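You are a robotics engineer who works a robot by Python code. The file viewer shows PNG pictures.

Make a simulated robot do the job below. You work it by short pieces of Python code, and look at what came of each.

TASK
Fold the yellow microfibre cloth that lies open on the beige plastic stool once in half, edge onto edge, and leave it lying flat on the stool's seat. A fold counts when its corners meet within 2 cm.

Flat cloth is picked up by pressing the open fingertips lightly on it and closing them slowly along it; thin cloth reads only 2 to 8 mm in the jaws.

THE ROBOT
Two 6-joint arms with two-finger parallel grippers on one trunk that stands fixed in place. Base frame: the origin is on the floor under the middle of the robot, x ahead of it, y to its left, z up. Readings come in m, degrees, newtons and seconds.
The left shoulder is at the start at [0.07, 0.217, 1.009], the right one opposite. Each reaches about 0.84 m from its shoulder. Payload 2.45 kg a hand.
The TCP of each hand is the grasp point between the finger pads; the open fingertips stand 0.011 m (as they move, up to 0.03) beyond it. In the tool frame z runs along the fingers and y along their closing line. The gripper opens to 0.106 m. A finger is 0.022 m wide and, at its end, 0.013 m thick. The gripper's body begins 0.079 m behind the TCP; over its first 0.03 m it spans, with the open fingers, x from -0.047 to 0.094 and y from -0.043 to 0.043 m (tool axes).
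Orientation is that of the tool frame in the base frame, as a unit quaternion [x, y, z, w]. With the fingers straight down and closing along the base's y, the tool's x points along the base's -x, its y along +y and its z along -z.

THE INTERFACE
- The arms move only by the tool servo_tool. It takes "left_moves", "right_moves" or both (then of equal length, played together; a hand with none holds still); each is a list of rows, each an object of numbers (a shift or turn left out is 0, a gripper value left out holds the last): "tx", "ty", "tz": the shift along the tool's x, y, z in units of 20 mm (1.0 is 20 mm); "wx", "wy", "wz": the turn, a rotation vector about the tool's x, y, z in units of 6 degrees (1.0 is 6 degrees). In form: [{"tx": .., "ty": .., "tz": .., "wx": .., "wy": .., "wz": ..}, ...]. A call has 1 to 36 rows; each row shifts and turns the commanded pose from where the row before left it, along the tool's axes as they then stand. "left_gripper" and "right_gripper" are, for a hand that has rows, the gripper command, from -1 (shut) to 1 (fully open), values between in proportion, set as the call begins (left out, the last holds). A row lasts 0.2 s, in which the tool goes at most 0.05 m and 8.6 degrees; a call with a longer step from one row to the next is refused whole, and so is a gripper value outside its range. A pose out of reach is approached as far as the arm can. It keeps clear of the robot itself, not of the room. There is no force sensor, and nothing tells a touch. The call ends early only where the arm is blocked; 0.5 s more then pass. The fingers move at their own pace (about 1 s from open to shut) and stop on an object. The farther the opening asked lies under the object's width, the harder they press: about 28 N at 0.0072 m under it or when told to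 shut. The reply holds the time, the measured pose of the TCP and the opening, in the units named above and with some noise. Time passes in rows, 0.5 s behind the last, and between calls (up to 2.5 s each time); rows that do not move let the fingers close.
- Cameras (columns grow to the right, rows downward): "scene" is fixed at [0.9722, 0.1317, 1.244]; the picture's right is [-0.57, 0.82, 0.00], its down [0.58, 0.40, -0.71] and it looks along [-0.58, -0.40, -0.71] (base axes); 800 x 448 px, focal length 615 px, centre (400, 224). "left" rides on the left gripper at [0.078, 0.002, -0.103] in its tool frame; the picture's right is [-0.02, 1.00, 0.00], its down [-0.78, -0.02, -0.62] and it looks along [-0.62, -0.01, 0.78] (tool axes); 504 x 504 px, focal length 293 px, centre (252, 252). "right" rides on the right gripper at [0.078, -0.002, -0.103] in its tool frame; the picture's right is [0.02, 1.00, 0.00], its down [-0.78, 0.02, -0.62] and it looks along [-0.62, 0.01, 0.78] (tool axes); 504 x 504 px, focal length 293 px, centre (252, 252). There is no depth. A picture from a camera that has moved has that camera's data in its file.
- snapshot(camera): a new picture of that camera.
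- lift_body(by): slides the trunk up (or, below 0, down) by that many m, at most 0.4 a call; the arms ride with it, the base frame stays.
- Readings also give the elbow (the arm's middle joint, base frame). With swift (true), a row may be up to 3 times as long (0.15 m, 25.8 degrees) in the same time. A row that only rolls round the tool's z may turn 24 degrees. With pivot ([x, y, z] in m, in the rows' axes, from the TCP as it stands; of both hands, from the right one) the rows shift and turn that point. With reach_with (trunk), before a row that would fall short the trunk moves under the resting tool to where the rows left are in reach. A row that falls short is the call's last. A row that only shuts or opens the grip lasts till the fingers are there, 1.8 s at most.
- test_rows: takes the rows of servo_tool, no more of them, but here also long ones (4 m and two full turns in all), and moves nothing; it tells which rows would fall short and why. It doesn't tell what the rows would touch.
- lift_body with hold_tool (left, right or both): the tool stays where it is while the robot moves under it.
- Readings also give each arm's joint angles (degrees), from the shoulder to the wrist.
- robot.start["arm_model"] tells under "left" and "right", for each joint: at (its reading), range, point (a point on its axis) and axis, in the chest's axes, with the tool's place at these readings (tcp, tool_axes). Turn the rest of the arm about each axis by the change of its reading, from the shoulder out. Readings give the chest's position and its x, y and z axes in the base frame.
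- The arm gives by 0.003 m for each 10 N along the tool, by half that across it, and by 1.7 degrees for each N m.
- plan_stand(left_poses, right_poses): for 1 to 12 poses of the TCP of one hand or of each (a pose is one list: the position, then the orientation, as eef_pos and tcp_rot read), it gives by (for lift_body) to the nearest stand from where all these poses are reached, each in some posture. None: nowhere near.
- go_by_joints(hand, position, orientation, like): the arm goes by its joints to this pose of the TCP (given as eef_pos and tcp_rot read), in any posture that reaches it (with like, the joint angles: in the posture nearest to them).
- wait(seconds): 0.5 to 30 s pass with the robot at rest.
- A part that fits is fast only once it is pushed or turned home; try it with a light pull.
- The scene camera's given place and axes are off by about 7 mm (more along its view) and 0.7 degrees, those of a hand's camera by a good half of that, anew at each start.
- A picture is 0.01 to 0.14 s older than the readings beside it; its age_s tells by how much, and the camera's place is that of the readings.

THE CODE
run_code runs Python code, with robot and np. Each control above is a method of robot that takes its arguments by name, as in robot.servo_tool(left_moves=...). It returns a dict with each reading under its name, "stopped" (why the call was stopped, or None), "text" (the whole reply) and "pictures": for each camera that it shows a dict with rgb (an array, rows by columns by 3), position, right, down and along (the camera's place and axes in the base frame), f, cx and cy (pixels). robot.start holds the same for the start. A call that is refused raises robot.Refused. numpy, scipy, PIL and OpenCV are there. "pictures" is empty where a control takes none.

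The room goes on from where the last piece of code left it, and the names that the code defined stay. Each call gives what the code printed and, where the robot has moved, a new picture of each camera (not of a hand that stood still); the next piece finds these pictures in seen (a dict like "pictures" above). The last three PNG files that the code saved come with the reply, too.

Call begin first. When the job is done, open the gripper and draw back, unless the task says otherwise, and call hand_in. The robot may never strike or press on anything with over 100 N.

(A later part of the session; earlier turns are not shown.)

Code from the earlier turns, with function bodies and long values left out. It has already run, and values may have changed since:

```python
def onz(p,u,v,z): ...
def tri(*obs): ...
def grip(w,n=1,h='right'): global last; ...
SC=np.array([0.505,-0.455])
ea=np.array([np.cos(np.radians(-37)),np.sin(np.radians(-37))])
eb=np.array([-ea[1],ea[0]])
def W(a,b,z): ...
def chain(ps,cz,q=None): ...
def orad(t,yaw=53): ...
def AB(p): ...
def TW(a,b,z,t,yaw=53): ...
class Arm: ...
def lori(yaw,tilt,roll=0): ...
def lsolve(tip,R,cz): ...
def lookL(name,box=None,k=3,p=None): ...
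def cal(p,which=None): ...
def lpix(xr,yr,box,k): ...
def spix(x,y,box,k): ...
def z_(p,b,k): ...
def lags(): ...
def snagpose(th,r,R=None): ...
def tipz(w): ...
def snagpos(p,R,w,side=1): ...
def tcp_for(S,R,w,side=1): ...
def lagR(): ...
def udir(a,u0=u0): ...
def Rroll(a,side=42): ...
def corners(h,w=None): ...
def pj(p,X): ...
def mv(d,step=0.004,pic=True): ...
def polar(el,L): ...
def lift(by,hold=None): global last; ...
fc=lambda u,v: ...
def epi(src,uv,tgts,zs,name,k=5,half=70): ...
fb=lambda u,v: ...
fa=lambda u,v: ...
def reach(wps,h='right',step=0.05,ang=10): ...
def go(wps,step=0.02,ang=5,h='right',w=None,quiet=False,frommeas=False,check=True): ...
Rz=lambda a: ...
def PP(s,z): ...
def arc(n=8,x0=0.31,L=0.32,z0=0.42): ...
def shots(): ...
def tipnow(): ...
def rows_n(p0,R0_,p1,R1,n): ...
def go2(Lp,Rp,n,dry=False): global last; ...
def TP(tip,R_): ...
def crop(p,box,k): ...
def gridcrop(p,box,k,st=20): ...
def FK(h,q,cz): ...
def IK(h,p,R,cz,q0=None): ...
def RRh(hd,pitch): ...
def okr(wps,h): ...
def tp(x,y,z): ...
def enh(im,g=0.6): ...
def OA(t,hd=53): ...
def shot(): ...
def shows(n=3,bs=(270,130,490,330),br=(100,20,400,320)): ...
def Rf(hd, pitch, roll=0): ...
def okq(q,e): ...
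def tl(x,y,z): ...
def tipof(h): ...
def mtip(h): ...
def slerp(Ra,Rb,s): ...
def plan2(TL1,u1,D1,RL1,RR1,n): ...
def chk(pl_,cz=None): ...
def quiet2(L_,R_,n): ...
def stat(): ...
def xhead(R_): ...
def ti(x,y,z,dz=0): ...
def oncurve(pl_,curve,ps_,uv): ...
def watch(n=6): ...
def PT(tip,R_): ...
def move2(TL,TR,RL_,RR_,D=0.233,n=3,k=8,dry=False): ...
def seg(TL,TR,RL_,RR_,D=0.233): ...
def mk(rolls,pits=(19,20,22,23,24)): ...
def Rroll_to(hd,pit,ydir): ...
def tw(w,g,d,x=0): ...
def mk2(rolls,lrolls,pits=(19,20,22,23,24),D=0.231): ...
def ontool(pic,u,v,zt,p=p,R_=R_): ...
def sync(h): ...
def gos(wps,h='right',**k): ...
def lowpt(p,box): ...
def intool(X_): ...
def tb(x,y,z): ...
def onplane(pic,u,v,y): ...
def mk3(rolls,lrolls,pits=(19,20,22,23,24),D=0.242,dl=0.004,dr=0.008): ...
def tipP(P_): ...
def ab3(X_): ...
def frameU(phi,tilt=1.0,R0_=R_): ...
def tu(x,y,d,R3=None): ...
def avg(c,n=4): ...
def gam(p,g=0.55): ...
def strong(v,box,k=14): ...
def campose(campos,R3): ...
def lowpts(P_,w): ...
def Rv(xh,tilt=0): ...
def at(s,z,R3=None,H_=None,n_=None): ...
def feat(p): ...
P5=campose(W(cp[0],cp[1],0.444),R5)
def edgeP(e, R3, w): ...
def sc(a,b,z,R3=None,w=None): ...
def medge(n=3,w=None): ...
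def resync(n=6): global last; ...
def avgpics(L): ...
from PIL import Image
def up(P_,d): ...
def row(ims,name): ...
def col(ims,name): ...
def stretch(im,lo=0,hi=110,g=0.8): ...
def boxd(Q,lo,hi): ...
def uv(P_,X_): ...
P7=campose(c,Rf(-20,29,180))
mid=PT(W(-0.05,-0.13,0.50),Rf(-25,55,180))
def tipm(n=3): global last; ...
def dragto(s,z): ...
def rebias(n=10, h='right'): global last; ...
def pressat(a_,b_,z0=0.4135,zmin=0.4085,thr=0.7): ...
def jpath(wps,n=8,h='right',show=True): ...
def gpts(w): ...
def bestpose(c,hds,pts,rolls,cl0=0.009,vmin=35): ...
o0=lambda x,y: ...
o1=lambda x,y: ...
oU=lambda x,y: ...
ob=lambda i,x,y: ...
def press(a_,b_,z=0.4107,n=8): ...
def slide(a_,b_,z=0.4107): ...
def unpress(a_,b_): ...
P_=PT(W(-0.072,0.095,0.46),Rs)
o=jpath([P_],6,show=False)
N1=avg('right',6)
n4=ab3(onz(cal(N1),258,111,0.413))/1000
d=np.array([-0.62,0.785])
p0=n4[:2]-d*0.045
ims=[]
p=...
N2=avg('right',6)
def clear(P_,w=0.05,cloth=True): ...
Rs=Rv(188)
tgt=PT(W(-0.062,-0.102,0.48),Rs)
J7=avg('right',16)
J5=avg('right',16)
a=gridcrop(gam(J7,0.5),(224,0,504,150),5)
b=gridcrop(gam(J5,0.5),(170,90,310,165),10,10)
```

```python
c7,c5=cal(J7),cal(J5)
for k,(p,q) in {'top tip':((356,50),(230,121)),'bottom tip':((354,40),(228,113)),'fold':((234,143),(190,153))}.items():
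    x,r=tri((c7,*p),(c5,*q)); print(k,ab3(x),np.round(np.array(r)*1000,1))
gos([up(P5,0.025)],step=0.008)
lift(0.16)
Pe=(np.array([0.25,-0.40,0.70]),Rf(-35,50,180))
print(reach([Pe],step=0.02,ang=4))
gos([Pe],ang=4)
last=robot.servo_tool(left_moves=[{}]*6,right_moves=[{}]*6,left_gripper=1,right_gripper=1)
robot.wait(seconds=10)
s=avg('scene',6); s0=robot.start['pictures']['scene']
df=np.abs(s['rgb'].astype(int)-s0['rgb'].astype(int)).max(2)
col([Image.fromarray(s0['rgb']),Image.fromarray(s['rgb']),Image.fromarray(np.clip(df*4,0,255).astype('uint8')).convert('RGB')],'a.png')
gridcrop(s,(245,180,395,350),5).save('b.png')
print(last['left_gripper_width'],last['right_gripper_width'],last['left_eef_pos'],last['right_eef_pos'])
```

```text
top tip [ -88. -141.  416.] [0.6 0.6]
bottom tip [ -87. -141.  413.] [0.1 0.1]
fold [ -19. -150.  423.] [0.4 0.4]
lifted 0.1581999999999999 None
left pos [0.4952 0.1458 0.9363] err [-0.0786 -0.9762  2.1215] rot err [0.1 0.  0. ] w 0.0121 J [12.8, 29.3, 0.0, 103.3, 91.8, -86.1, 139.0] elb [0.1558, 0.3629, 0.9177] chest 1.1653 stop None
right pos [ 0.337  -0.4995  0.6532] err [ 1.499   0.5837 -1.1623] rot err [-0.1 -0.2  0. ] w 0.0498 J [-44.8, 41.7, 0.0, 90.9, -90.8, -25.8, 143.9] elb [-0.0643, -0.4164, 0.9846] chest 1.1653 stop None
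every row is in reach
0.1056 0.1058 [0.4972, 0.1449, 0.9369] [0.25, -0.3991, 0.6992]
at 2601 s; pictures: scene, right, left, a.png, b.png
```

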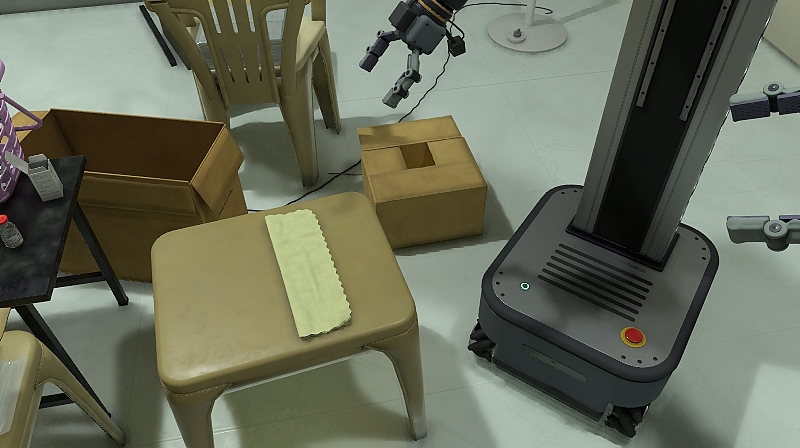

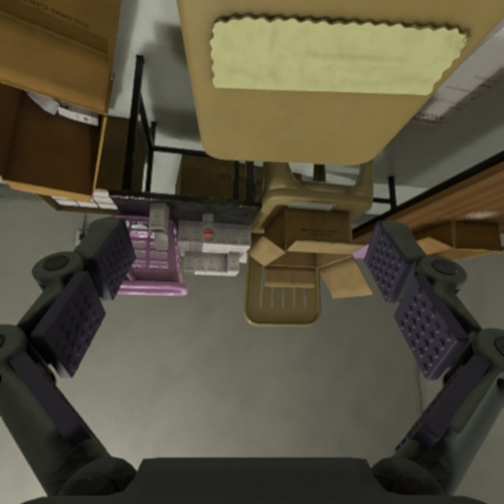

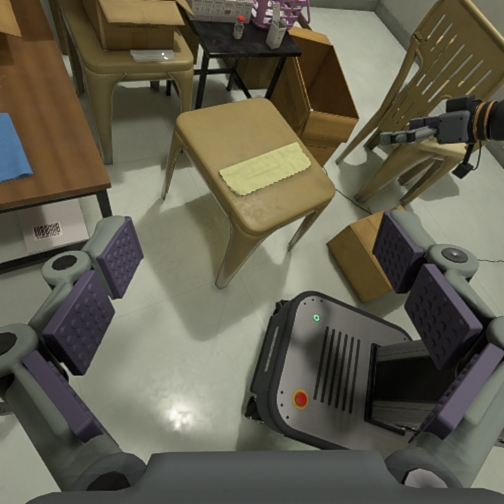

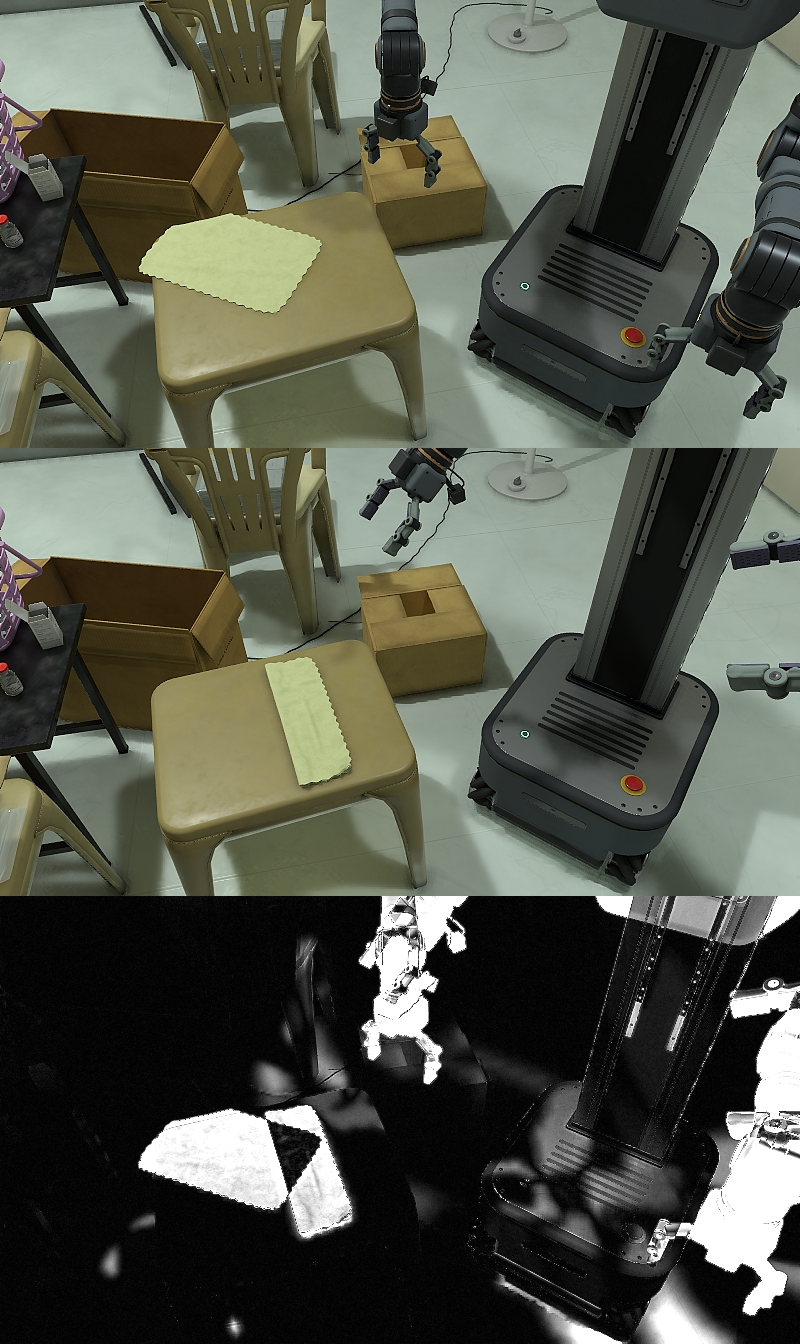

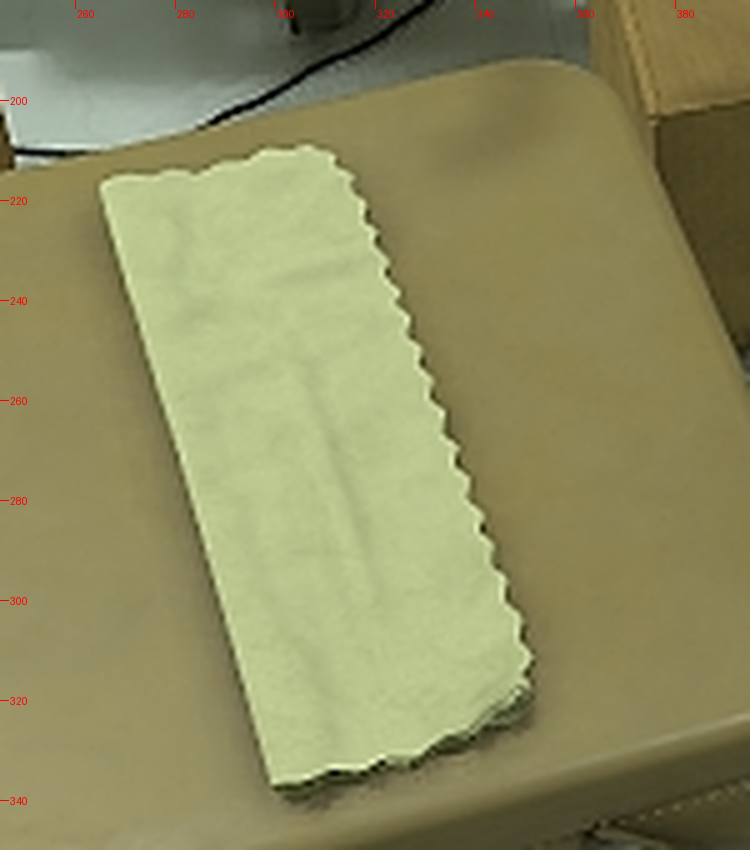

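Request:
hand_in()

```text
Handed in.
```

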